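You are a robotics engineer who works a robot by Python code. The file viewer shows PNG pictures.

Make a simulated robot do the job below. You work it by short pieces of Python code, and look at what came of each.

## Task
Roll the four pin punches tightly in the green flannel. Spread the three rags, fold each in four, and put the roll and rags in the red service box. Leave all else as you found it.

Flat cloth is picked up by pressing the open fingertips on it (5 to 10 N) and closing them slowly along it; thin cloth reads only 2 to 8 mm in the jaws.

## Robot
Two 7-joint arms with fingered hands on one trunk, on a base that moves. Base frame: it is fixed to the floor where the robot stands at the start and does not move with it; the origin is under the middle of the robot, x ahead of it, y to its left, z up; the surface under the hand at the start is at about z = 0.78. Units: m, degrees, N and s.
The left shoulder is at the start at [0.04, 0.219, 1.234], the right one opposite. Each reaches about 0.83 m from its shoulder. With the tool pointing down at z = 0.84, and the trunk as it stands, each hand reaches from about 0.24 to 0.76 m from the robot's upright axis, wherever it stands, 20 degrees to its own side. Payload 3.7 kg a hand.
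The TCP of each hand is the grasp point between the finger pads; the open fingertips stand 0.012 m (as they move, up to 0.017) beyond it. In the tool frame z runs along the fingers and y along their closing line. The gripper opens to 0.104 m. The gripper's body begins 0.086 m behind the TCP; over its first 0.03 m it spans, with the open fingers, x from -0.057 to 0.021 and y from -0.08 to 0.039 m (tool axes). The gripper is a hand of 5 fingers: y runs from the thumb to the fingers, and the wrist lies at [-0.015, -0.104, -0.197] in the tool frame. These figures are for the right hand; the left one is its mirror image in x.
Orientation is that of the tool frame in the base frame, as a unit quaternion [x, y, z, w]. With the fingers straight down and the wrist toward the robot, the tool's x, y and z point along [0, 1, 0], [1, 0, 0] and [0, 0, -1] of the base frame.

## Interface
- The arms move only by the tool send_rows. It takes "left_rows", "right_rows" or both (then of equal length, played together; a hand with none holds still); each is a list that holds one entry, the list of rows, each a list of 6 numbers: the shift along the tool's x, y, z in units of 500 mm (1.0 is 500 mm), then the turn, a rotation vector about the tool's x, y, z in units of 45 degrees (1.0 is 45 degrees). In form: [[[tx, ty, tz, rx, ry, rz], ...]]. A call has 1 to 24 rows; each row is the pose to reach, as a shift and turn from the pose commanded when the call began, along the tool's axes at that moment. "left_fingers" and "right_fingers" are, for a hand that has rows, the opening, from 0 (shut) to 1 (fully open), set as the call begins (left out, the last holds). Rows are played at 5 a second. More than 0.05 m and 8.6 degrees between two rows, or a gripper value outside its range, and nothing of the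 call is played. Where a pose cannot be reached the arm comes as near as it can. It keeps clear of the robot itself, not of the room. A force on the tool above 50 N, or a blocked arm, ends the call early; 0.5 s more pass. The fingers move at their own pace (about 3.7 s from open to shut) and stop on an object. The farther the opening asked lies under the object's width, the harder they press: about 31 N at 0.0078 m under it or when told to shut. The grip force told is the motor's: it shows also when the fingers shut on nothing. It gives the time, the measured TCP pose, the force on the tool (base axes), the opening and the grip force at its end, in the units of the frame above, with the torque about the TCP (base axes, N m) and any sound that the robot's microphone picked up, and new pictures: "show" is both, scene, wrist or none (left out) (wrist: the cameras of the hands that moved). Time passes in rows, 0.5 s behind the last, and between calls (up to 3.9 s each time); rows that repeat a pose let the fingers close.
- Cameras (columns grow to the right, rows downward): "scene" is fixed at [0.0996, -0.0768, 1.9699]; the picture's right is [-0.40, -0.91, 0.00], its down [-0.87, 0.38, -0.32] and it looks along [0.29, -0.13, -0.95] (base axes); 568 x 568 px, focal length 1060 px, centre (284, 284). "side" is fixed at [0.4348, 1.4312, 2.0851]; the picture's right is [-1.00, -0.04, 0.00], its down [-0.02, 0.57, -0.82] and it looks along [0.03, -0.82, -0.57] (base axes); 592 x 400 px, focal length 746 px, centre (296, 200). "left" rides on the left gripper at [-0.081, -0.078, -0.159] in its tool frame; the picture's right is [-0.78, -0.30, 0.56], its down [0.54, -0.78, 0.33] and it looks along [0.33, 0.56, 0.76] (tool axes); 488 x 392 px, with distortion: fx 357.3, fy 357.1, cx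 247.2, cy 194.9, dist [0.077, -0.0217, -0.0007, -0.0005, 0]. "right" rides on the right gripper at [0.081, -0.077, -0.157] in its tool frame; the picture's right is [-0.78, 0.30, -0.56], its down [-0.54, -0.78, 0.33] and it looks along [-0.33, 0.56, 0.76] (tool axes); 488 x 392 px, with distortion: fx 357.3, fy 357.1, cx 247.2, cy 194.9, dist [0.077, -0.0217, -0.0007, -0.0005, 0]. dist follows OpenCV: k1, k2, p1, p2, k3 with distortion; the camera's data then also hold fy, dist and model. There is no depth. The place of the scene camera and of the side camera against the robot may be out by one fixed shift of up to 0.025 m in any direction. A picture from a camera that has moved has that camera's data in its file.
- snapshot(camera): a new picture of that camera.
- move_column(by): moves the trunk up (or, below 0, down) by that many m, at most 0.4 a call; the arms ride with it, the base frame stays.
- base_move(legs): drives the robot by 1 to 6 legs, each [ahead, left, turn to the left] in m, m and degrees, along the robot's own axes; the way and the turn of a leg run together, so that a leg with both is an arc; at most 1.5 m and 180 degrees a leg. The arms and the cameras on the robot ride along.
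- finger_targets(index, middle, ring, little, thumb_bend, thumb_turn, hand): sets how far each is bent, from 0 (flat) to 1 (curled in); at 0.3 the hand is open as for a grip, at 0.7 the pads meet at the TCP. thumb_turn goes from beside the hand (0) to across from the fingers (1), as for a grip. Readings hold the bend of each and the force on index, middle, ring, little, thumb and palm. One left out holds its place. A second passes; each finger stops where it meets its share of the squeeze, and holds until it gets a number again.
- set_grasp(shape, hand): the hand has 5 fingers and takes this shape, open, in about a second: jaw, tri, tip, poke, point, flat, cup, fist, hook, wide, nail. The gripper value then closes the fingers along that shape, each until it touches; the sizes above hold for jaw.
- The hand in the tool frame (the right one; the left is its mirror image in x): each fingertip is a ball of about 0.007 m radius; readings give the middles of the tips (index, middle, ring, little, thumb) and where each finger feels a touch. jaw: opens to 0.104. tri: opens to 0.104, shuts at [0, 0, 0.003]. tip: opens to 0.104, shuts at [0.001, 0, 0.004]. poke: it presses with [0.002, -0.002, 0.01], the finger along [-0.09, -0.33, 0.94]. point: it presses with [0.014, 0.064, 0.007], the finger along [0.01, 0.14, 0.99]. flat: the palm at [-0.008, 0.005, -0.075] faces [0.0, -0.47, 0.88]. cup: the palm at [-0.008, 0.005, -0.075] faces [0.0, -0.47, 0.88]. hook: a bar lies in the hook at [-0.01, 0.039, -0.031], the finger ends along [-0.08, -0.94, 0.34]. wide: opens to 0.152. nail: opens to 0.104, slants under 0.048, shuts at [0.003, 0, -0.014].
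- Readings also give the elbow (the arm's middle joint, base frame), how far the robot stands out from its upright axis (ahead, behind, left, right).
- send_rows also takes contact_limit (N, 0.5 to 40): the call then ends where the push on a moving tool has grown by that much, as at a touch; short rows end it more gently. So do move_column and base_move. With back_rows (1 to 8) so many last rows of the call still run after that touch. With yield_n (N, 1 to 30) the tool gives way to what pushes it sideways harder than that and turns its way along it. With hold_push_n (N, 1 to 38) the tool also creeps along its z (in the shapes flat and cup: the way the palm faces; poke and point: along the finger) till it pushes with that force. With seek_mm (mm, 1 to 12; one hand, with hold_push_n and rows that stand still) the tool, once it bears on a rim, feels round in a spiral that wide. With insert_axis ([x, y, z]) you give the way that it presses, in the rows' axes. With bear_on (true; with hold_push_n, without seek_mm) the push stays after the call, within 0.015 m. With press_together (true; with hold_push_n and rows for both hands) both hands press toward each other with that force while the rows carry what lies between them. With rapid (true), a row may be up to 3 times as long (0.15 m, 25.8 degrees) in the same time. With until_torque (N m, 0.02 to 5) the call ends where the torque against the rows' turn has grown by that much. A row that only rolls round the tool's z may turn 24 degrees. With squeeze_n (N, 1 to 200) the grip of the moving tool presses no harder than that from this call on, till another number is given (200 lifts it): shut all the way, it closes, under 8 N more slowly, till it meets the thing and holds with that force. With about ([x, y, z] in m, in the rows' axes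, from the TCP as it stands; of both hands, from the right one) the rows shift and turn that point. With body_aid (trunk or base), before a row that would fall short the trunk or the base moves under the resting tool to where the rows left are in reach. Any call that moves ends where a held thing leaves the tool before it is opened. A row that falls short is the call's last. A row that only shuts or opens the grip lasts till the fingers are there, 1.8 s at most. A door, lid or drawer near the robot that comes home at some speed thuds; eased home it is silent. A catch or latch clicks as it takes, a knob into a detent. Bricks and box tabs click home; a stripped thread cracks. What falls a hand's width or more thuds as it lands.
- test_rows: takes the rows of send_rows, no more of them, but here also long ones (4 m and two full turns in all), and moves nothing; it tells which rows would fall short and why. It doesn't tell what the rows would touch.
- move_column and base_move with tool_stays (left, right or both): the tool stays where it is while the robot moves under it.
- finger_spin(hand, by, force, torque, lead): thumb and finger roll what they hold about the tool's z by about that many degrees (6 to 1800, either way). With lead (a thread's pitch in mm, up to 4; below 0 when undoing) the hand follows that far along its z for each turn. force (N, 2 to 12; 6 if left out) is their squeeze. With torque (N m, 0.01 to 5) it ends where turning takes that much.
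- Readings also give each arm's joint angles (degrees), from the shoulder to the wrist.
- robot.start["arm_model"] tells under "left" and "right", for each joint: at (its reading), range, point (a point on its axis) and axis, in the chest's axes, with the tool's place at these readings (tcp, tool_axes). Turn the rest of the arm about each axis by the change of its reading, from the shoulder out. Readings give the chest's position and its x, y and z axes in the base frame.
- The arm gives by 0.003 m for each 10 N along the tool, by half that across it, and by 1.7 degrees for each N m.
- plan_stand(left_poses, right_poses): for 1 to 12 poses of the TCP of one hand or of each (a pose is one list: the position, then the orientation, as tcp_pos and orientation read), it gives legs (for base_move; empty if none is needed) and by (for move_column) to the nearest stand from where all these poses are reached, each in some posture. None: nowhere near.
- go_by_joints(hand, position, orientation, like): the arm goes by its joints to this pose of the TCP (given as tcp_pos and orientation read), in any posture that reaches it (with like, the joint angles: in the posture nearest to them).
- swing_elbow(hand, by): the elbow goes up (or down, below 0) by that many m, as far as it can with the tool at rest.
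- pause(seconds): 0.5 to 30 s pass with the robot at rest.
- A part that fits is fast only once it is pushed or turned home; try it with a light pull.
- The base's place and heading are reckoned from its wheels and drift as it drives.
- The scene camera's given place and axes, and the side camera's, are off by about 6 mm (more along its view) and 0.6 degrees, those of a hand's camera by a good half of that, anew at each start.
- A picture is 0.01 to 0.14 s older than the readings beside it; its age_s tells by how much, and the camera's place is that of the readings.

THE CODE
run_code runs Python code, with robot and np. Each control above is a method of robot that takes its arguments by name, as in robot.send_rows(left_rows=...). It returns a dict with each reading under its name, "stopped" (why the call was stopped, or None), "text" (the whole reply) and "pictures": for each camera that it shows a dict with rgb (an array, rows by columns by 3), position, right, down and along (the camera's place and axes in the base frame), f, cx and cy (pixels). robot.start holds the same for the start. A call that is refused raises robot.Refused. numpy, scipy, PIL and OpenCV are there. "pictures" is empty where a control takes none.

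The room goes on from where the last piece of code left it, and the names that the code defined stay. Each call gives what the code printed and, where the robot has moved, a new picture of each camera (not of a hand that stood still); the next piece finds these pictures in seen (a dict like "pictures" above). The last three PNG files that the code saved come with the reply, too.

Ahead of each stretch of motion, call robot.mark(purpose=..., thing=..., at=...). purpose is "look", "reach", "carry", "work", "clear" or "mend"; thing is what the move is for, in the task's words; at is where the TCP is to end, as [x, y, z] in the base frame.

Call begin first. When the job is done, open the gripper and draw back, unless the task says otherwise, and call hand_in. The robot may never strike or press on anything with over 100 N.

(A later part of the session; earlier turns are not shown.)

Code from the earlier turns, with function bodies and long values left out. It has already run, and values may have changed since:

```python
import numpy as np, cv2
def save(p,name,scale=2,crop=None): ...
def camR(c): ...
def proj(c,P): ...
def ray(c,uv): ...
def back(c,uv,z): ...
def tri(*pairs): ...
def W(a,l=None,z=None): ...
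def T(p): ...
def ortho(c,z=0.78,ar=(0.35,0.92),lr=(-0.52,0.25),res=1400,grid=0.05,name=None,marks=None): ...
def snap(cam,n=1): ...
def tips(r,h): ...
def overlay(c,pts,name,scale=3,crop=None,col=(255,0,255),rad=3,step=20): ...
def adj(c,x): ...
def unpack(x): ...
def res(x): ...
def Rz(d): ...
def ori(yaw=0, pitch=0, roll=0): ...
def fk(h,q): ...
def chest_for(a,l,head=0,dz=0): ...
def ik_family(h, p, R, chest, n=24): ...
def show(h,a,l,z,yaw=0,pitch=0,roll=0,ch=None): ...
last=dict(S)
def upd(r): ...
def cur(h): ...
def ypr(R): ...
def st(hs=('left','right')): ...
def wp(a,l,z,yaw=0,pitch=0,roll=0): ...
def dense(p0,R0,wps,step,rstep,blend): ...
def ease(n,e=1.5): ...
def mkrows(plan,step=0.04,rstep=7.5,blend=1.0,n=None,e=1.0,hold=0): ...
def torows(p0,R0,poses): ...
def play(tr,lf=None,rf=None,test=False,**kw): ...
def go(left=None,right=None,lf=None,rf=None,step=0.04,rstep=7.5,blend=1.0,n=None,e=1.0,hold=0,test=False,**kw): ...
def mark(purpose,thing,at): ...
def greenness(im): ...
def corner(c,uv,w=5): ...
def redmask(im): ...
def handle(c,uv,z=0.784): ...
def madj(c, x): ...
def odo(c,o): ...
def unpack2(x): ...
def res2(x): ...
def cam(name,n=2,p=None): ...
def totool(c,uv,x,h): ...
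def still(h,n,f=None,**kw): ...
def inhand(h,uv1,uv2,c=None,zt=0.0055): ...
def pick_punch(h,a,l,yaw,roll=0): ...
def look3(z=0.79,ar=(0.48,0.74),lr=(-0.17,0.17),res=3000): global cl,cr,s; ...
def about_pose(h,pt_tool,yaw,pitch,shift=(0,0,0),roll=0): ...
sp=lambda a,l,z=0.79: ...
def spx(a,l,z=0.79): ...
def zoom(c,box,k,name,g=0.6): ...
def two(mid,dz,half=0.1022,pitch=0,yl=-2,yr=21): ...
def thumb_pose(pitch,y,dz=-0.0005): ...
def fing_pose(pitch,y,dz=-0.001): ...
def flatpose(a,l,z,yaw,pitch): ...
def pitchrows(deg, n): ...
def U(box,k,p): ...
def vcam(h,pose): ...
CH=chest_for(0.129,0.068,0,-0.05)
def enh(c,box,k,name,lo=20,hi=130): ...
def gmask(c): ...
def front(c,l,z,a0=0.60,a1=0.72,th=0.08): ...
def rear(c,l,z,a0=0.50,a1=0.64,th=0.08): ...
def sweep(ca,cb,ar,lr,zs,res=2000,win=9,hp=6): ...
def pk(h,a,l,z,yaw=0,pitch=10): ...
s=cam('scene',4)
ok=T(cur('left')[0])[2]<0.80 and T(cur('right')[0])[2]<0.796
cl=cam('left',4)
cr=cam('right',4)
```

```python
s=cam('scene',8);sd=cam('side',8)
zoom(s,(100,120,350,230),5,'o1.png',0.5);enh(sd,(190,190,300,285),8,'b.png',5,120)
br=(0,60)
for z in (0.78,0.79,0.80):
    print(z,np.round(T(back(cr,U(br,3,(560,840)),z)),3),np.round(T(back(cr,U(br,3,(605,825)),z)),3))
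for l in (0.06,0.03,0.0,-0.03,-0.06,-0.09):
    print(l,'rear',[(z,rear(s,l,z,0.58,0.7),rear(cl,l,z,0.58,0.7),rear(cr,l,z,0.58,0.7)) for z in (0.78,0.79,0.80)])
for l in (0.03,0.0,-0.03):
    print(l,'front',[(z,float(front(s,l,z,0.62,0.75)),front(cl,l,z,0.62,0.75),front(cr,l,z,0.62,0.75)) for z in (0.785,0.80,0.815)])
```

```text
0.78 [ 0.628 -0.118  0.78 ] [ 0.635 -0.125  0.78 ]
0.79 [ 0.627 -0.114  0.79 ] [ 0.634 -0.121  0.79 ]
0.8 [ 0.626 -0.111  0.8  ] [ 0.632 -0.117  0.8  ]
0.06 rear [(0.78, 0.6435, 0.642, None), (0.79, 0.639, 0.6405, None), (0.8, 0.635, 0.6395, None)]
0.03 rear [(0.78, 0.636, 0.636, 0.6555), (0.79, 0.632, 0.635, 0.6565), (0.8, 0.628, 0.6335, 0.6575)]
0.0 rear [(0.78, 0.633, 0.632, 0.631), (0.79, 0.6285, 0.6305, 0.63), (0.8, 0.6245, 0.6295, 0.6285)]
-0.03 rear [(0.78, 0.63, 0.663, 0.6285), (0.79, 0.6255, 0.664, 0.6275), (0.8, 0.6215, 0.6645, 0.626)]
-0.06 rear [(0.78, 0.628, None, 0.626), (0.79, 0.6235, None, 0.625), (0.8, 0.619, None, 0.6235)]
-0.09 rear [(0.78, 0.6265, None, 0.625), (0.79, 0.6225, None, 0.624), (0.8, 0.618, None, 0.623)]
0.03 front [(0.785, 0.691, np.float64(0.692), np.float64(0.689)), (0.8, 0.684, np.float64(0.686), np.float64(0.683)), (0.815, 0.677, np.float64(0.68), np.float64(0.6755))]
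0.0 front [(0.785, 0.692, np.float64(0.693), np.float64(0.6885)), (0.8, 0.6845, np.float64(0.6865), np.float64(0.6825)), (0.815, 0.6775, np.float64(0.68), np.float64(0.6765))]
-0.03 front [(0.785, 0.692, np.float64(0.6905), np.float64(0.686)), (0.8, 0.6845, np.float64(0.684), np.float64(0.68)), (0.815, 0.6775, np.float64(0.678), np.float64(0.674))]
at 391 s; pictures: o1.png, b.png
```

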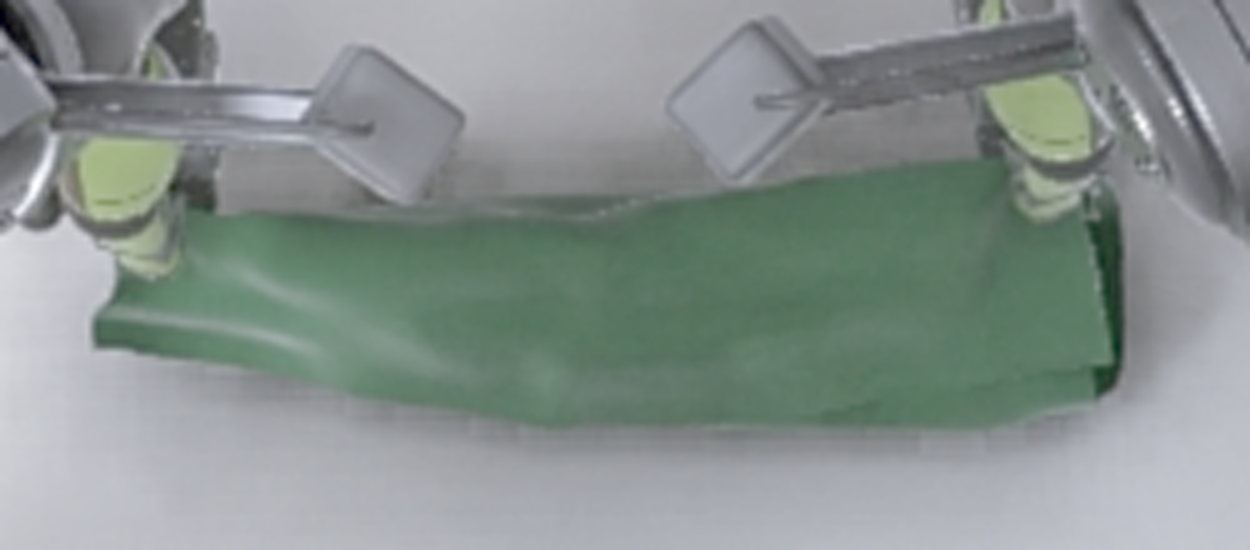

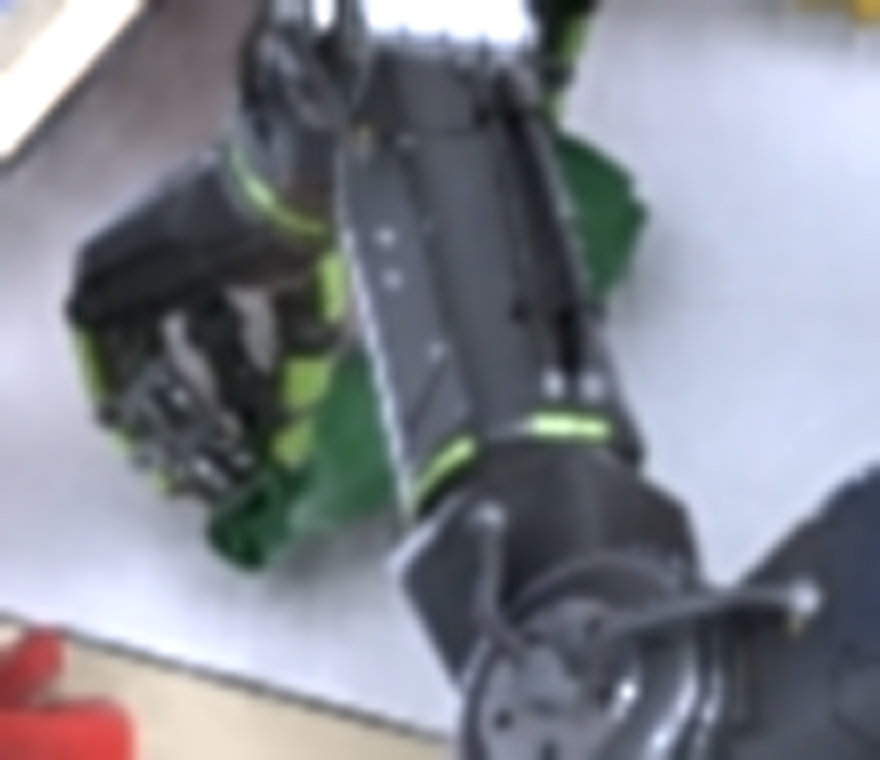

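```python
for pose in ((0.52,-0.085,0.79,75,0,0),(0.52,-0.085,0.79,55,0,0),(0.55,-0.085,0.95,75,0,0),(0.74,-0.085,0.80,75,0,0),(0.74,-0.085,0.80,55,0,0),(0.44,-0.085,0.80,75,0,0)):
    show('right',*pose,CH)
for pose in ((0.52,0.085,0.79,-75,0,0),(0.74,0.085,0.80,-75,0,0)):
    show('left',*pose,CH)
```

```text
right (0.52, -0.085, 0.79, 75, 0, 0)
    0 [   9.    1.    7.  107.   38. -106.  -67.] [ 0.238 -0.158  0.875] [ 0.507 -0.19   0.987]
    15 [  9.  13.  -3. 107.  49. -98. -58.] [ 0.235 -0.219  0.882] [ 0.507 -0.19   0.987]
    30 [ 10.  24. -13. 107.  57. -88. -50.] [ 0.24  -0.276  0.902] [ 0.507 -0.19   0.987]
    45 [ 15.  35. -25. 107.  65. -77. -44.] [ 0.253 -0.326  0.934] [ 0.507 -0.19   0.987]
    60 [ 23.  45. -39. 107.  71. -65. -39.] [ 0.273 -0.366  0.976] [ 0.507 -0.19   0.987]
    75 [ 36.  53. -59. 107.  78. -53. -35.] [ 0.298 -0.392  1.024] [ 0.507 -0.19   0.987]
    90 [ 55.  56. -84. 107.  84. -41. -33.] [ 0.327 -0.403  1.076] [ 0.507 -0.19   0.987]
right (0.52, -0.085, 0.79, 55, 0, 0)
    0 [  3.   0.   5. 115.  32. -96. -51.] [ 0.205 -0.154  0.869] [ 0.472 -0.179  0.987]
    15 [  3.  12.  -3. 115.  40. -89. -40.] [ 0.204 -0.217  0.876] [ 0.472 -0.179  0.987]
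    30 [  4.  24. -13. 115.  46. -80. -31.] [ 0.211 -0.277  0.897] [ 0.472 -0.179  0.987]
    45 [  9.  36. -24. 115.  51. -70. -22.] [ 0.227 -0.33   0.929] [ 0.472 -0.179  0.987]
    60 [ 17.  46. -38. 115.  55. -59. -13.] [ 0.251 -0.371  0.972] [ 0.472 -0.179  0.987]
    75 [ 31.  54. -58. 115.  57. -49.  -4.] [ 0.281 -0.399  1.022] [ 0.472 -0.179  0.987]
    90 [ 52.  58. -84. 115.  56. -38.   7.] [ 0.314 -0.41   1.075] [ 0.472 -0.179  0.987]
right (0.55, -0.085, 0.95, 75, 0, 0)
    15 [  31.   16.   -4.  112.   60. -115.  -37.] [ 0.342 -0.235  0.932] [ 0.537 -0.19   1.147]
    30 [  33.   27.  -13.  112.   69. -104.  -32.] [ 0.339 -0.29   0.956] [ 0.537 -0.19   1.147]
    45 [ 37.  38. -25. 112.  77. -92. -28.] [ 0.337 -0.34   0.994] [ 0.537 -0.19   1.147]
    60 [ 46.  48. -40. 112.  85. -79. -26.] [ 0.338 -0.379  1.044] [ 0.537 -0.19   1.147]
    75 [ 61.  56. -61. 112.  93. -66. -26.] [ 0.342 -0.403  1.102] [ 0.537 -0.19   1.147]
    90 [ 83.  59. -89. 112. 101. -53. -27.] [ 0.347 -0.412  1.164] [ 0.537 -0.19   1.147]
right (0.74, -0.085, 0.8, 75, 0, 0)
    0 [ 53.   3.   2.  37.  36. -84. -81.] [ 0.435 -0.169  1.013] [ 0.727 -0.19   0.997]
    15 [ 54.   8. -12.  37.  50. -81. -77.] [ 0.435 -0.189  1.015] [ 0.727 -0.19   0.997]
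    30 [ 55.  12. -26.  37.  64. -77. -74.] [ 0.436 -0.208  1.023] [ 0.727 -0.19   0.997]
    45 [ 58.  16. -41.  37.  77. -72. -73.] [ 0.439 -0.225  1.035] [ 0.727 -0.19   0.997]
    60 [ 62.  19. -57.  37.  91. -67. -72.] [ 0.443 -0.237  1.05 ] [ 0.727 -0.19   0.997]
    75 [ 66.  21. -72.  37. 106. -62. -73.] [ 0.448 -0.246  1.068] [ 0.727 -0.19   0.997]
    90 [ 71.  22. -88.  37. 121. -58. -75.] [ 0.454 -0.249  1.087] [ 0.727 -0.19   0.997]
right (0.74, -0.085, 0.8, 55, 0, 0)
    0 [ 43.   2.   2.  56.  31. -80. -58.] [ 0.401 -0.163  0.968] [ 0.692 -0.179  0.997]
    15 [ 44.   9. -11.  56.  43. -75. -52.] [ 0.4   -0.196  0.972] [ 0.692 -0.179  0.997]
    30 [ 46.  15. -25.  56.  55. -70. -47.] [ 0.403 -0.226  0.984] [ 0.692 -0.179  0.997]
    45 [ 50.  21. -40.  56.  66. -63. -43.] [ 0.408 -0.252  1.003] [ 0.692 -0.179  0.997]
    60 [ 55.  26. -55.  56.  78. -56. -41.] [ 0.416 -0.273  1.027] [ 0.692 -0.179  0.997]
    75 [ 62.  29. -72.  56.  91. -49. -40.] [ 0.425 -0.286  1.056] [ 0.692 -0.179  0.997]
    90 [ 70.  30. -89.  56. 105. -42. -41.] [ 0.436 -0.291  1.086] [ 0.692 -0.179  0.997]
right (0.44, -0.085, 0.8, 75, 0, 0)
    0 [  -4.   -1.    9.  124.   40. -110.  -66.] [ 0.168 -0.15   0.867] [ 0.427 -0.19   0.997]
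    15 [  -5.   12.    1.  124.   48. -101.  -56.] [ 0.163 -0.217  0.874] [ 0.427 -0.19   0.997]
    30 [ -4.  25.  -7. 124.  55. -90. -48.] [ 0.168 -0.281  0.895] [ 0.427 -0.19   0.997]
    45 [ -1.  37. -17. 124.  61. -78. -40.] [ 0.184 -0.338  0.929] [ 0.427 -0.19   0.997]
    60 [  6.  49. -30. 124.  65. -66. -34.] [ 0.208 -0.383  0.972] [ 0.427 -0.19   0.997]
    75 [ 19.  59. -49. 124.  68. -53. -27.] [ 0.24  -0.414  1.023] [ 0.427 -0.19   0.997]
    90 [ 44.  65. -78. 124.  69. -41. -21.] [ 0.277 -0.429  1.077] [ 0.427 -0.19   0.997]
left (0.52, 0.085, 0.79, -75, 0, 0)
    0 [ 11.  -3. -16. 105.  31. -94. -50.] [0.246 0.266 0.877] [0.507 0.19  0.987]
    15 [ 15.   8. -26. 105.  40. -87. -40.] [0.266 0.321 0.884] [0.508 0.19  0.987]
    30 [ 21.  17. -37. 105.  47. -78. -31.] [0.293 0.371 0.904] [0.508 0.19  0.987]
    45 [ 29.  26. -50. 105.  53. -69. -23.] [0.323 0.412 0.935] [0.508 0.19  0.987]
    60 [ 40.  32. -65. 105.  59. -59. -16.] [0.355 0.44  0.977] [0.508 0.19  0.987]
    75 [ 53.  35. -82. 105.  63. -48.  -8.] [0.387 0.455 1.025] [0.508 0.19  0.987]
    90 [  67.   35. -100.  105.   66.  -37.   -0.] [0.417 0.454 1.077] [0.508 0.19  0.987]
left (0.74, 0.085, 0.8, -75, 0, 0)
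    0 [ 56.  -8.  -6.  32.  35. -74. -71.] [0.44  0.24  1.025] [0.727 0.19  0.997]
    15 [ 57.  -4. -20.  32.  48. -71. -67.] [0.443 0.257 1.027] [0.727 0.19  0.997]
    30 [ 59.  -1. -34.  32.  61. -68. -65.] [0.448 0.272 1.034] [0.727 0.19  0.997]
    45 [ 61.   2. -49.  32.  75. -64. -63.] [0.453 0.284 1.043] [0.727 0.19  0.997]
    60 [ 65.   4. -64.  32.  89. -59. -62.] [0.459 0.294 1.056] [0.727 0.19  0.997]
    75 [ 68.   6. -78.  32. 104. -55. -63.] [0.465 0.299 1.071] [0.727 0.19  0.997]
    90 [ 72.   6. -93.  32. 119. -51. -65.] [0.471 0.301 1.087] [0.727 0.19  0.997]
at 391 s; pictures: none, as the robot has not moved
```

```python
mark('mend','roll of punches in the green flannel',[0.595,-0.10,0.796])
r=go(left=[wp(0.645,0.101,0.84,-8,0,-1)+(0.012,),wp(0.61,0.101,0.815,-8,8,0)+(0.01,),wp(0.592,0.101,0.8,-8,10,0)+(0.008,)],right=[wp(0.645,-0.1005,0.836,8,0,1)+(0.012,),wp(0.61,-0.1005,0.811,8,8,0)+(0.01,),wp(0.592,-0.1005,0.796,8,10,0)+(0.008,)],e=0.5);st('left');st('right')
rows=[[0,-0.010*min(1,(i+1)/4)/0.5,0,0,0,0] for i in range(4)]
r=upd(robot.send_rows(left_rows=[rows],right_rows=[rows],left_fingers=0.24,right_fingers=0.24))
mark('reach','green flannel',[0.56,-0.10,0.85])
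r=go(left=[wp(0.582,0.104,0.82,-8,10)+(0.012,),wp(0.565,0.12,0.85,-40,0)],right=[wp(0.582,-0.104,0.816,8,10)+(0.012,),wp(0.565,-0.115,0.846,40,0)])
st('left');st('right')
cl=cam('left',4);cr=cam('right',4);s=cam('scene',4)
enh(cl,(160,30,488,362),3,'c.png',5,130);enh(cr,(0,30,330,362),3,'b.png',15,170);ortho(s,0.785,ar=(0.50,0.72),lr=(-0.15,0.15),res=3500,grid=0.02,name='o1.png')
```

```text
left tcp [0.5915 0.1013 0.8008] ypr [-8.3  9.7 -0.1] F [ 0.8 -0.4  0.5] w 0.0 gf 22.2 ff [0.0, 0.0, 0.0, 0.1, 0.0, 0.0] elbow [0.342 0.405 0.949] q [35.1, 24.6, -67.2, 108.6, 0.9, -75.7, 63.2]
   t 393.5 stopped None
right tcp [ 0.5921 -0.1009  0.7962] ypr [ 8.3  9.8 -0.3] F [1.2 0.9 0.8] w 0.0 gf 22.2 ff [0.1, 0.1, 0.1, 0.1, 0.0, 0.0] elbow [ 0.219 -0.292  0.907] q [6.3, 28.2, -25.7, 115.7, 7.7, -64.7, 28.7]
   t 393.5 stopped None
left tcp [0.5793 0.1061 0.8222] ypr [-12.2   8.9   0.5] F [ 0.   0.  -0.2] w 0.0247 gf 0.0 ff [0.1, 0.1, 0.0, 0.1, 0.0, 0.0] elbow [0.346 0.419 0.959] q [37.1, 27.3, -67.2, 114.0, 5.5, -77.7, 60.2]
   t 396.0 stopped stopped in row 4 (right hand): the held thing left the tool; the commanded pose is now the measured one
right tcp [ 0.5794 -0.1049  0.8186] ypr [12.   8.5 -0.4] F [ 0.1  0.7 -0.3] w 0.0255 gf 0.1 ff [0.0, 0.0, 0.1, 0.0, 0.0, 0.0] elbow [ 0.222 -0.309  0.917] q [7.2, 31.8, -24.7, 120.4, 14.1, -68.4, 26.0]
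   t 396.0 stopped stopped in row 4 (right hand): the held thing left the tool; the commanded pose is now the measured one
at 396 s; pictures: scene, right, left, side, c.png, b.png, o1.png
```

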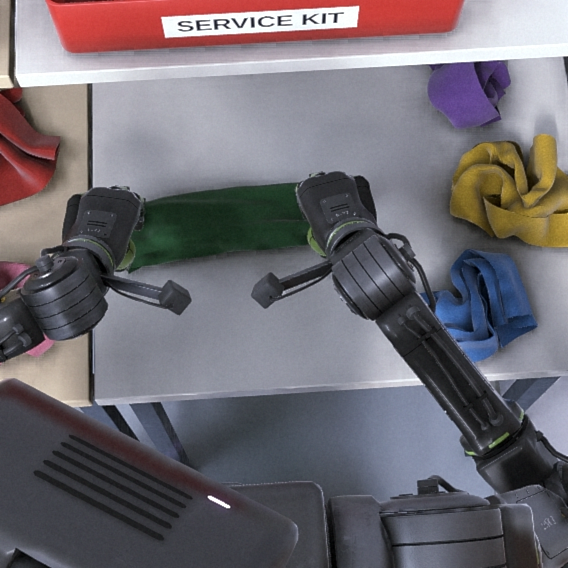

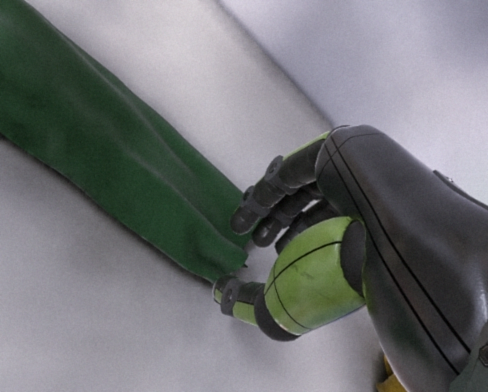

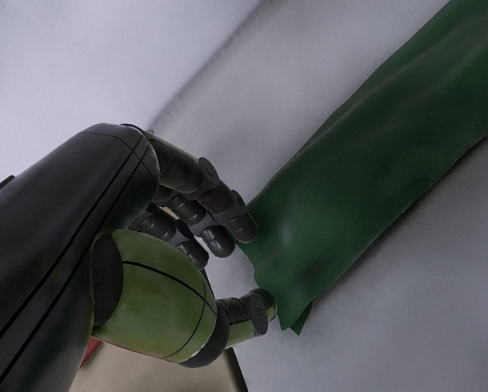

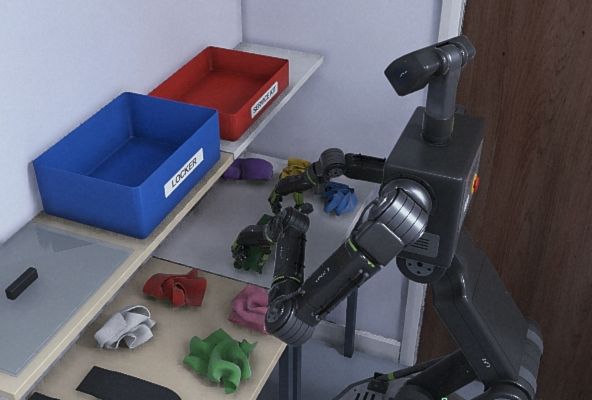

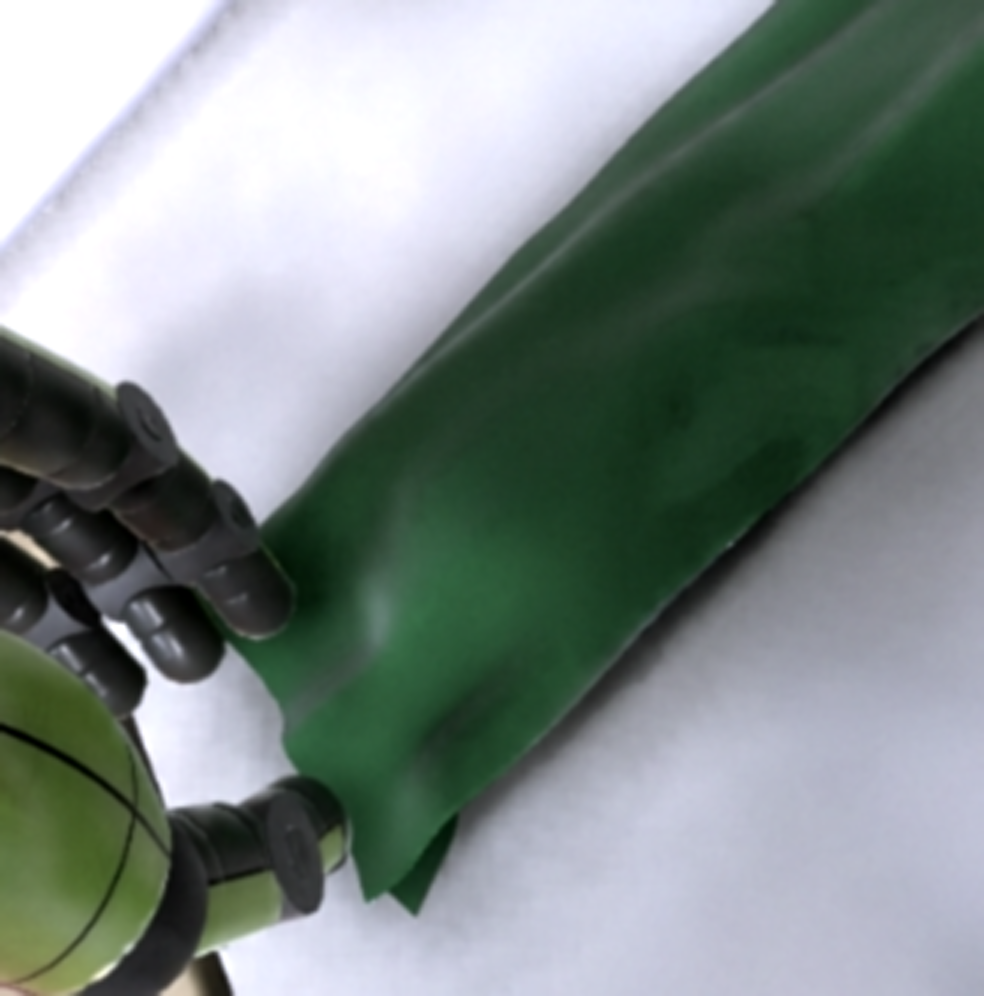

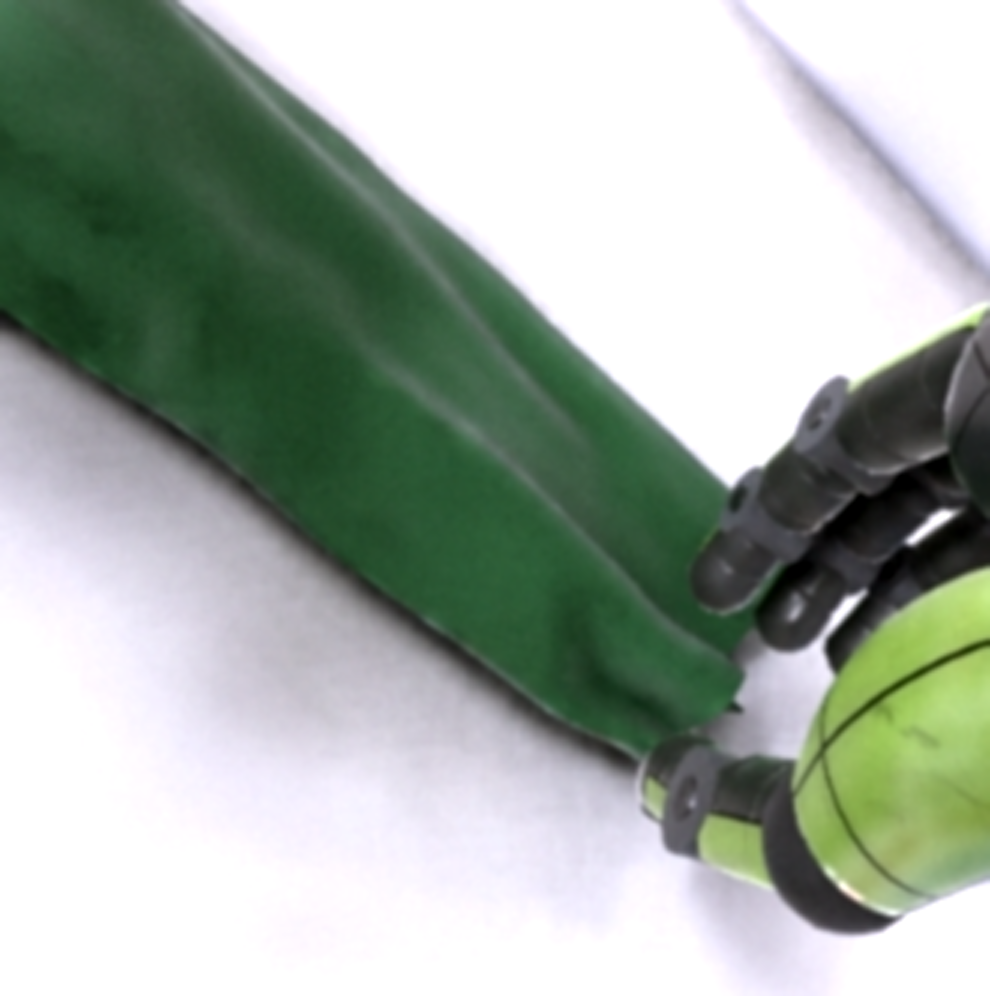

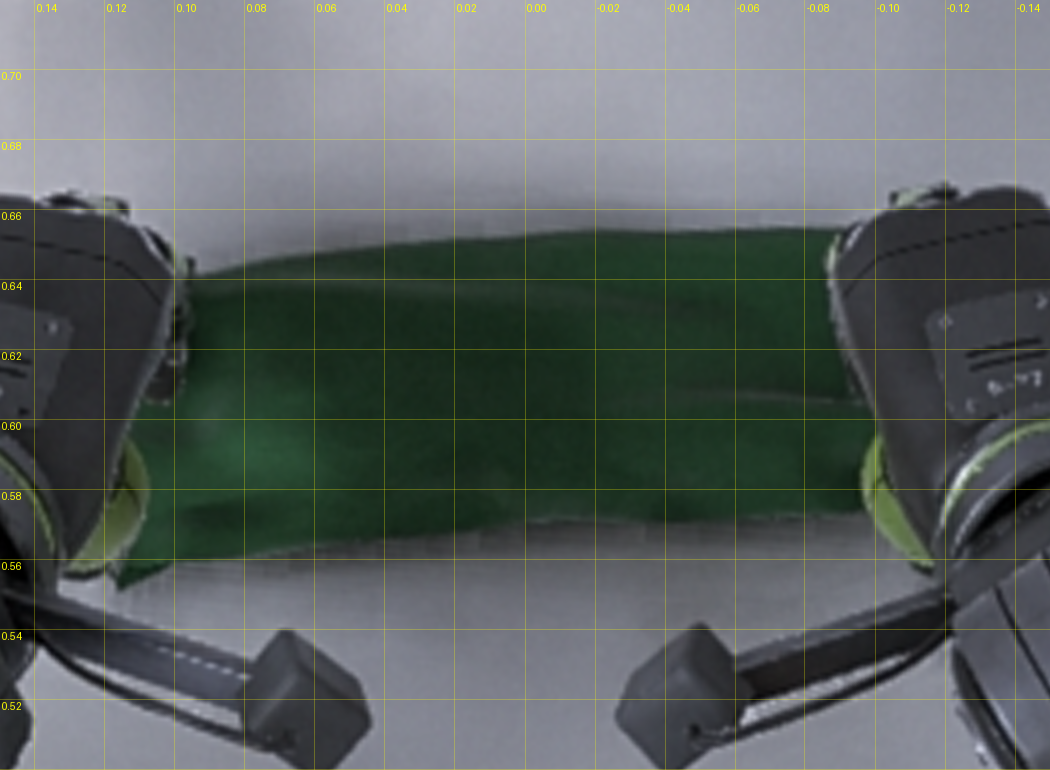

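```python
r=go(left=[wp(0.565,0.135,0.85,-40,5)],right=[wp(0.565,-0.125,0.846,35,5)])
st('left');st('right')
cl=cam('left',6);cr=cam('right',6);s=cam('scene',4);sd=cam('side',6)
enh(cl,(200,0,488,300),4,'c.png',5,120);enh(cr,(0,0,290,300),4,'b.png',10,160);ortho(s,0.785,ar=(0.50,0.72),lr=(-0.15,0.15),res=3500,grid=0.02,name='o1.png')
```

```text
left tcp [0.5648 0.1351 0.8508] ypr [-40.   5.  -0.] F [-0.1 -0.1  0.1] w 0.0247 gf 0.0 ff [0.1, 0.0, 0.1, 0.0, 0.0, 0.0] elbow [0.35  0.486 1.018] q [45.9, 41.7, -67.2, 117.3, 37.1, -59.0, 31.6]
   t 397.5 stopped None
right tcp [ 0.5652 -0.1255  0.8463] ypr [35.2  5.2 -0. ] F [ 0.1  0.1 -0.1] w 0.0263 gf 0.2 ff [0.0, 0.0, 0.0, 0.1, 0.0, 0.0] elbow [ 0.239 -0.374  0.972] q [13.1, 46.6, -24.0, 119.1, 47.1, -62.6, 3.7]
   t 397.5 stopped None
at 397 s; pictures: scene, right, left, side, c.png, b.png, o1.png
```

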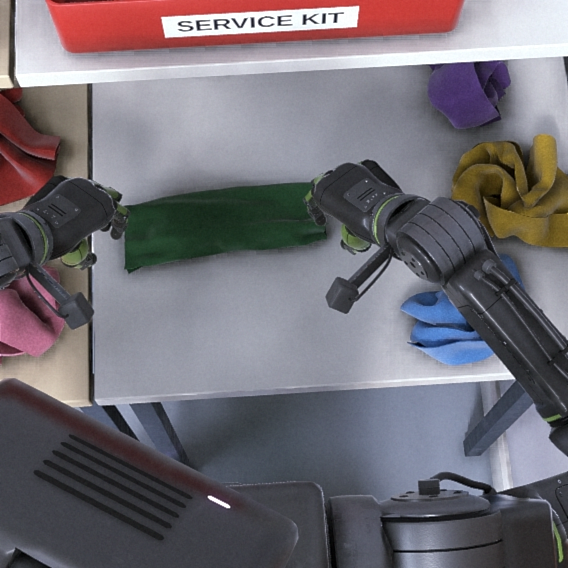

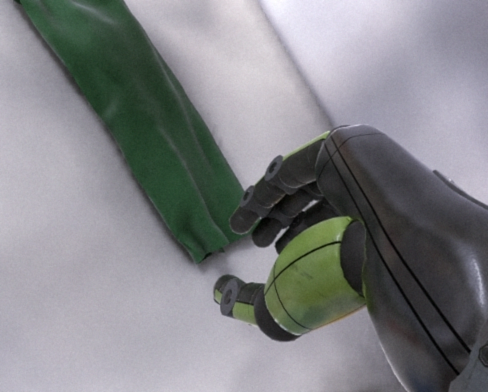

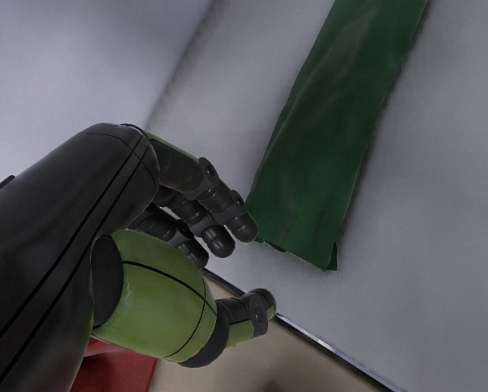

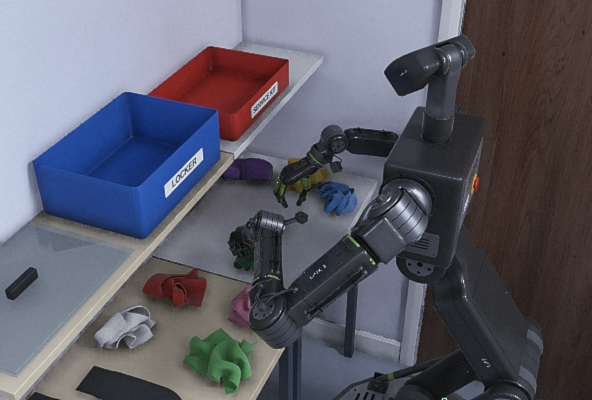

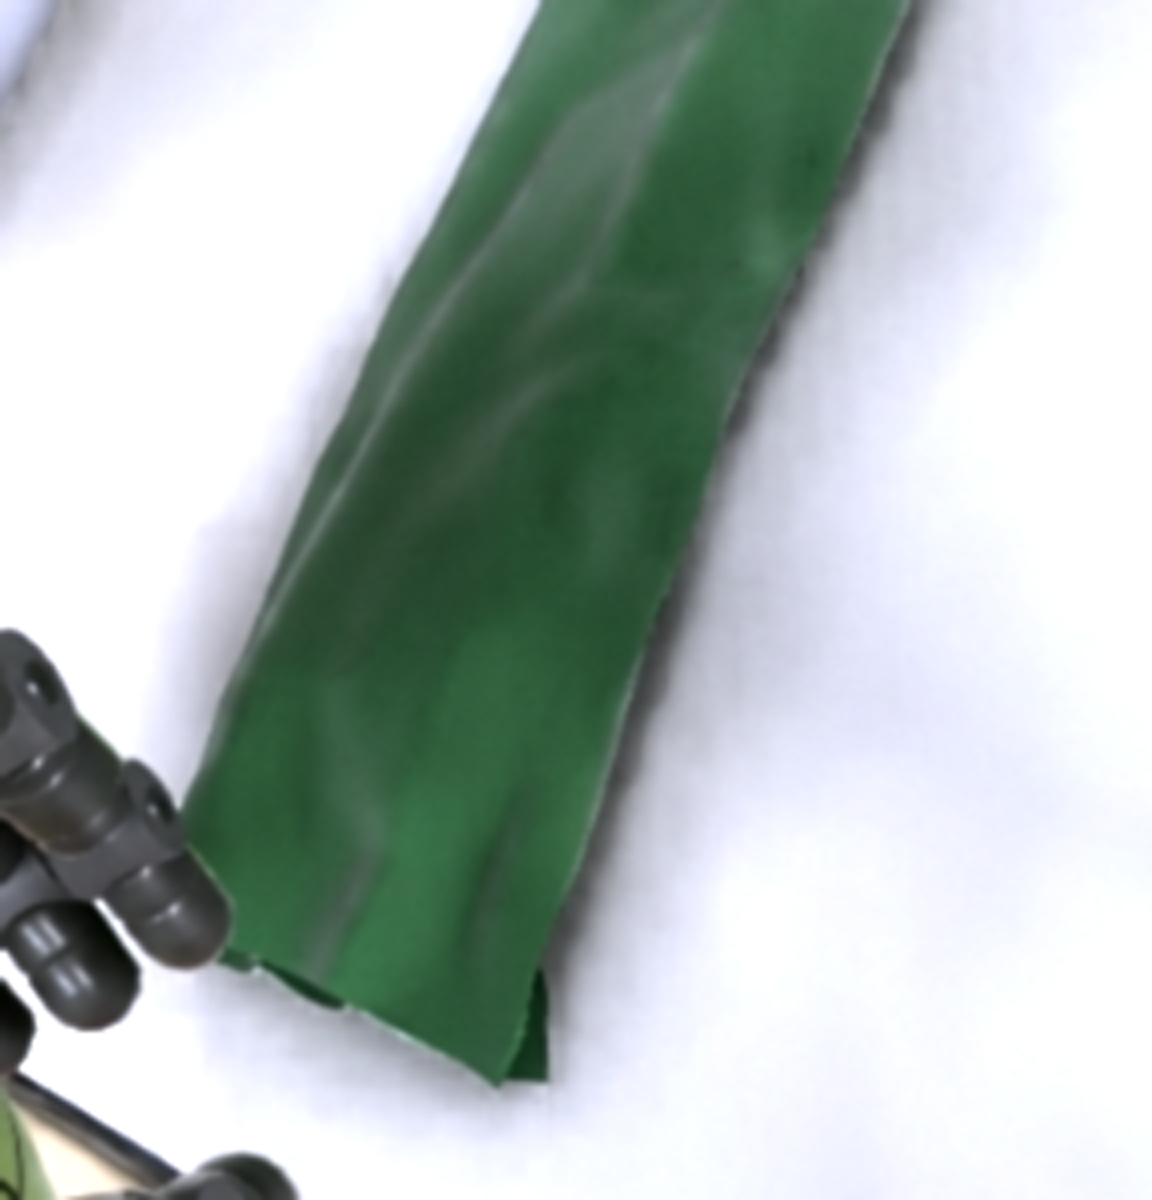

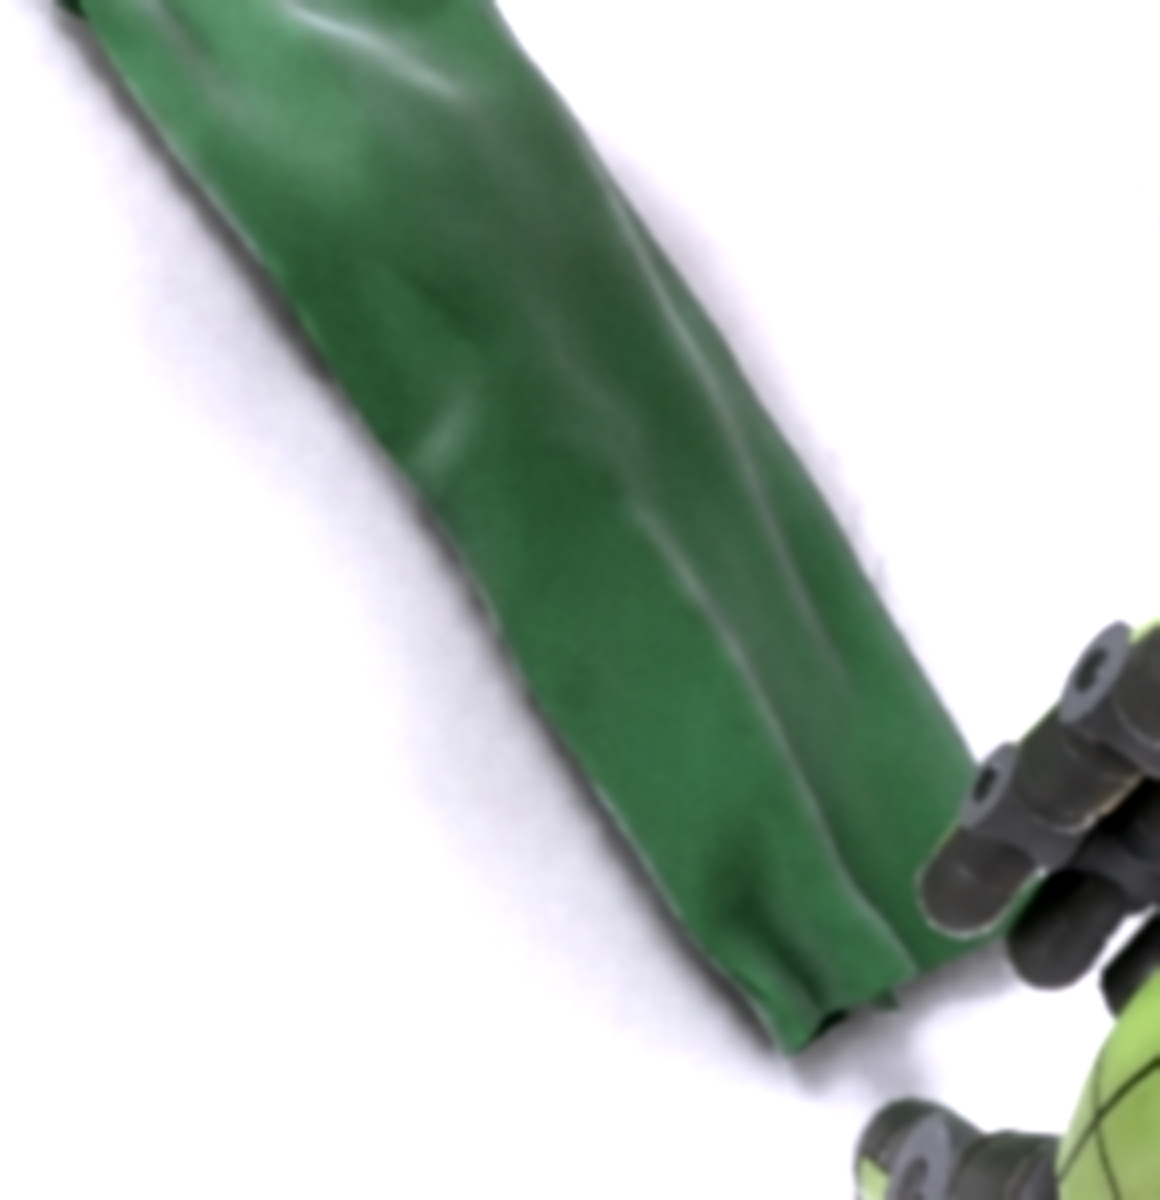

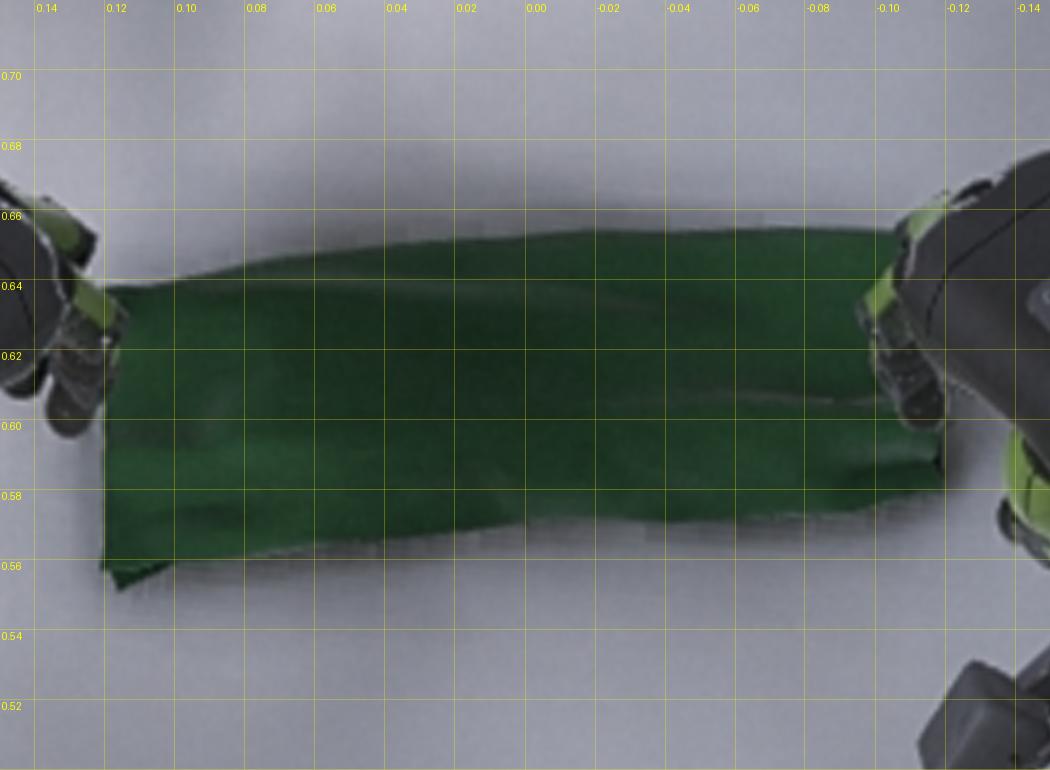

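```python
mark('mend','green flannel',[0.578,-0.04,0.787])
upd(robot.swing_elbow(hand='right',by=-0.06));st('right')
upd(robot.set_grasp(shape='poke',hand='left'));upd(robot.set_grasp(shape='poke',hand='right'))
r=go(left=[pk('left',0.570,0.078,0.82,-38,10),pk('left',0.570,0.072,0.792,-38,10)+(0.008,)],right=[pk('right',0.577,-0.048,0.815,33,10),pk('right',0.5775,-0.04,0.787,33,10)+(0.008,)])
r=still(['left','right'],2,None,hold_push_n=5);st('left');st('right')
zl=T(tips(last,'left')[0])[2];zr=T(tips(last,'right')[0])[2];print(zl,zr)
cl=cam('left',4);cr=cam('right',4)
enh(cl,(160,30,488,362),3,'c.png',5,130);enh(cr,(0,30,330,362),3,'b.png',15,170)
```

```text
right tcp [ 0.5654 -0.1249  0.8458] ypr [35.   5.  -0.2] F [0.2 0.4 0. ] w 0.0263 gf 0.1 ff [0.1, 0.0, 0.0, 0.0, 0.1, 0.0] elbow [ 0.223 -0.307  0.916] q [7.2, 30.5, -9.2, 119.1, 42.5, -75.4, -9.7]
   t 398.6 stopped None
left tcp [0.5701 0.0747 0.7927] ypr [-38.2  10.   -0.1] F [-0.1 -0.   4.4] w 0.0 gf 0.1 ff [0.0, 0.0, 0.1, 0.0, 0.1, 0.1] elbow [0.347 0.437 0.97 ] q [38.7, 31.0, -70.4, 107.9, 19.6, -52.7, 38.1]
   t 404.6 stopped None
right tcp [ 0.5785 -0.0423  0.7886] ypr [33.2 10.1  0.1] F [0.4 1.  4.8] w 0.0 gf 0.1 ff [0.0, 0.0, 0.1, 0.0, 0.1, 0.0] elbow [ 0.213 -0.245  0.886] q [4.8, 18.7, -18.6, 111.9, 26.9, -62.7, -8.2]
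   t 404.6 stopped None
0.7901881101737112 0.7856834683285358
at 405 s; pictures: scene, right, left, side, c.png, b.png
```

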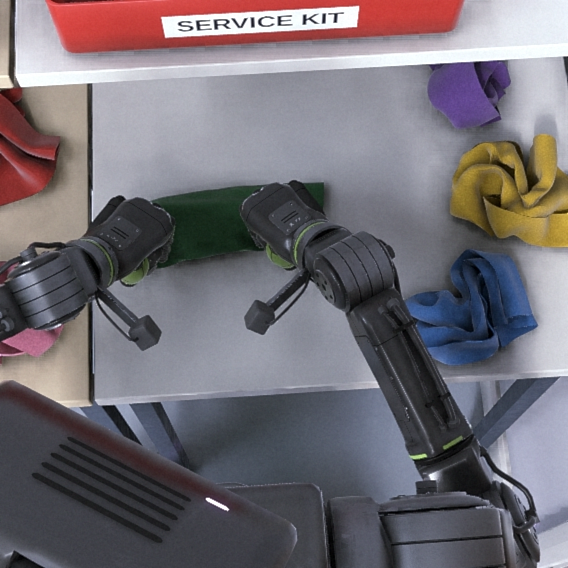

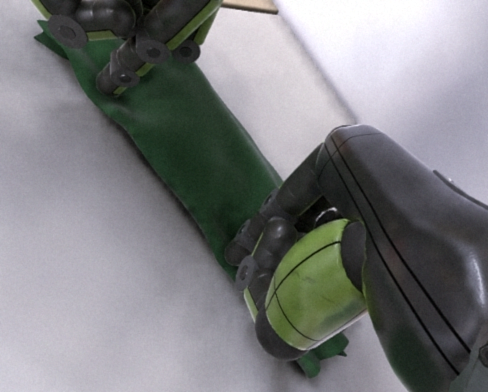

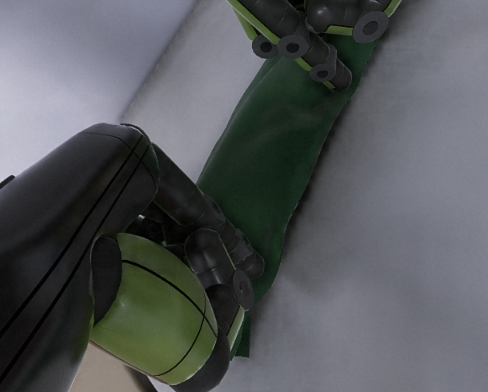

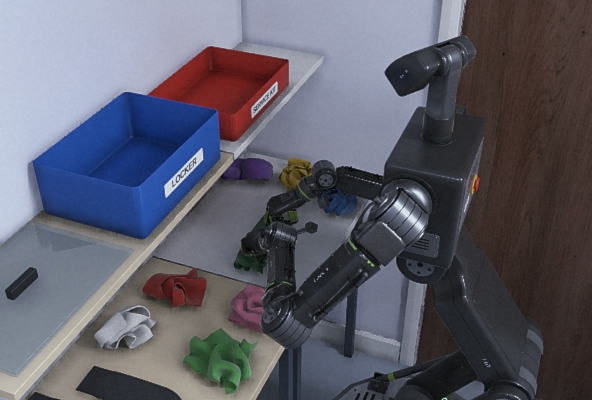

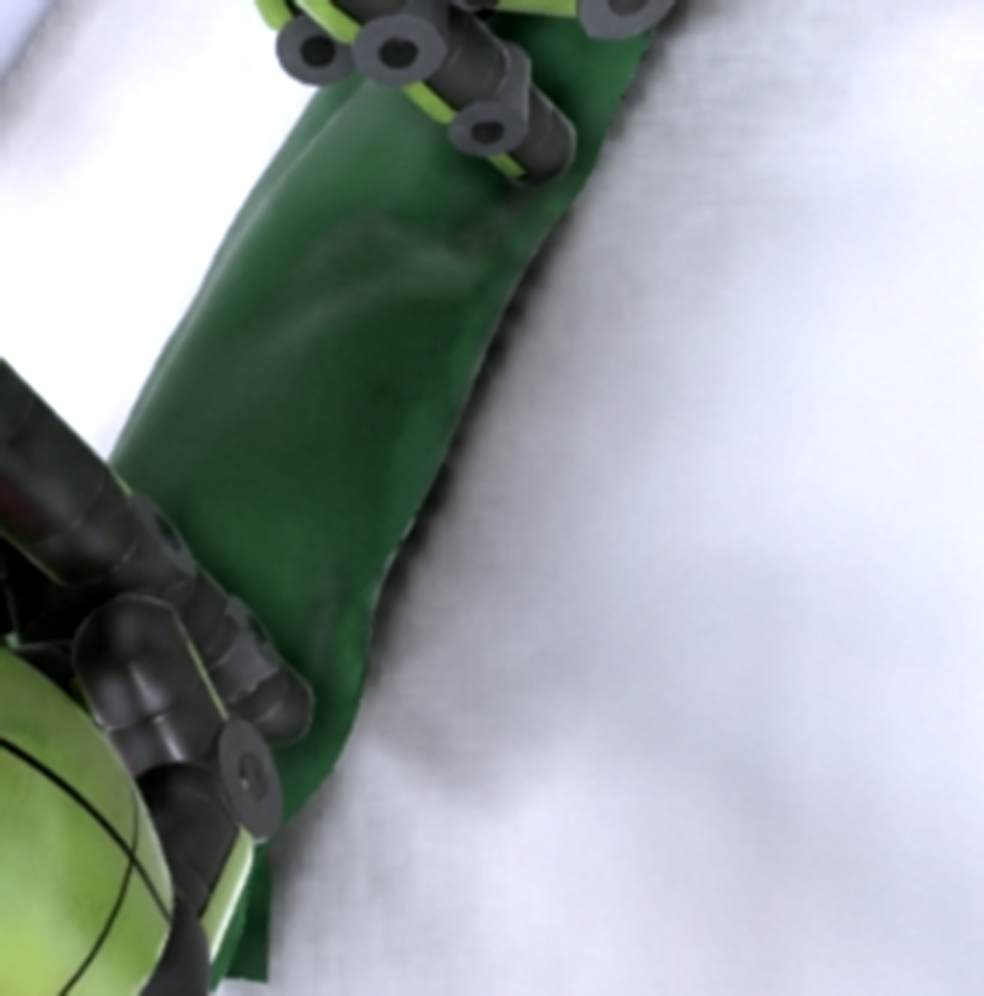

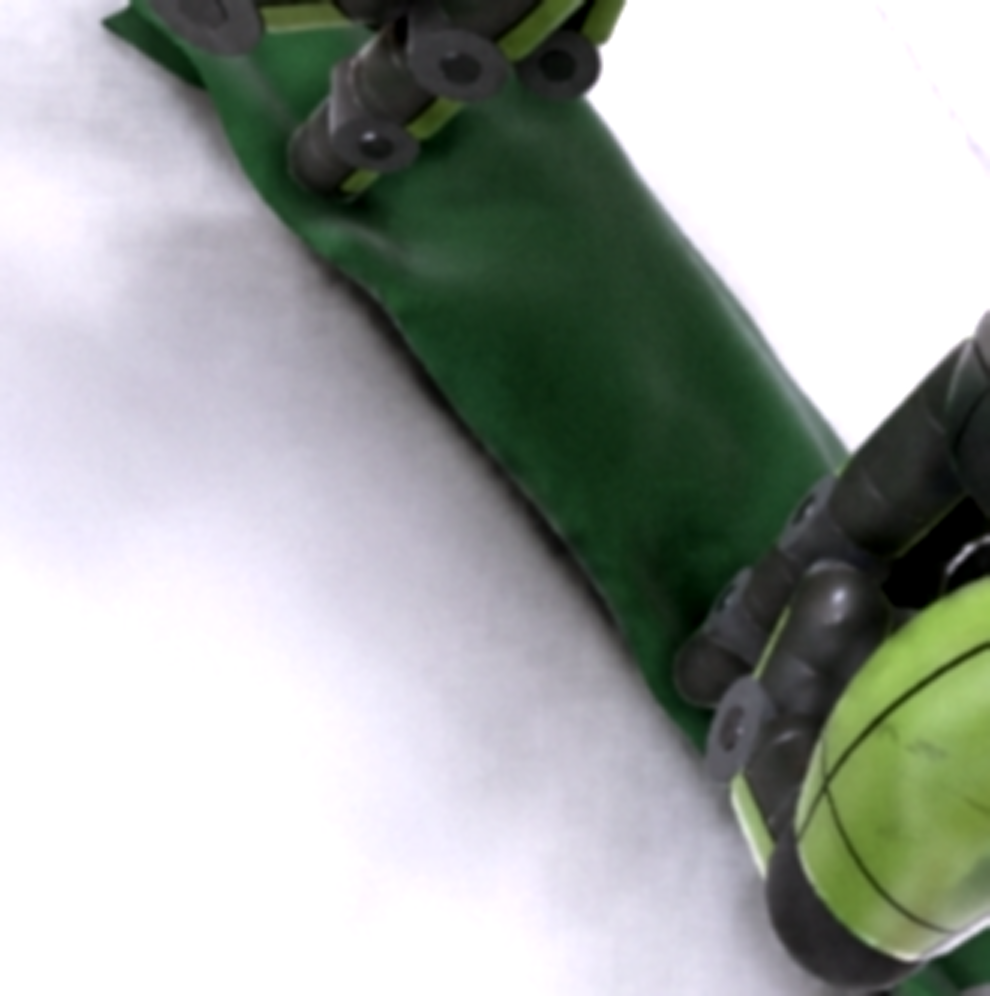

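```python
s0=cam('scene',4);print([(l,float(front(s0,l,0.79,0.58,0.70))) for l in (0.03,0.015,0.0)])
mark('mend','green flannel',[0.537,-0.04,0.787])
r=go(left=[pk('left',0.534,0.073,zl-0.0005,-38,10)+(0.007,)],right=[pk('right',0.5375,-0.041,zr-0.0005,33,10)+(0.007,)],hold_push_n=4,e=0)
st('left');st('right')
cl=cam('left',4);cr=cam('right',4);s=cam('scene',4)
print([(l,float(front(s,l,0.79,0.58,0.70))) for l in (0.06,0.03,0.015,0.0,-0.03,-0.06,-0.1)])
enh(cl,(160,0,488,392),3,'c.png',5,130);enh(cr,(0,0,360,392),3,'b.png',15,170);ortho(s,0.785,ar=(0.48,0.70),lr=(-0.15,0.15),res=3500,grid=0.02,name='o1.png')
```

```text
[(0.03, 0.6485), (0.015, 0.649), (0.0, 0.6505)]
left tcp [0.5352 0.0756 0.7928] ypr [-37.7  10.3  -0.1] F [1.3 0.4 4.4] w 0.0 gf 0.1 ff [0.1, 0.1, 0.0, 0.0, 0.1, 0.0] elbow [0.327 0.444 0.96 ] q [34.2, 32.6, -70.2, 114.4, 14.0, -56.1, 41.2]
   t 406.2 stopped None
right tcp [ 0.5397 -0.0429  0.7883] ypr [33.2  9.9  0.1] F [1.2 0.5 2.1] w 0.0 gf 0.0 ff [0.0, 0.0, 0.0, 0.0, 0.0, 0.0] elbow [ 0.179 -0.253  0.886] q [-1.9, 20.2, -18.2, 119.0, 24.7, -62.8, -6.4]
   t 406.2 stopped None
[(0.06, 0.63), (0.03, 0.6295), (0.015, 0.629), (0.0, 0.628), (-0.03, 0.627), (-0.06, 0.623), (-0.1, 0.62)]
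at 406 s; pictures: scene, right, left, side, c.png, b.png, o1.png
```

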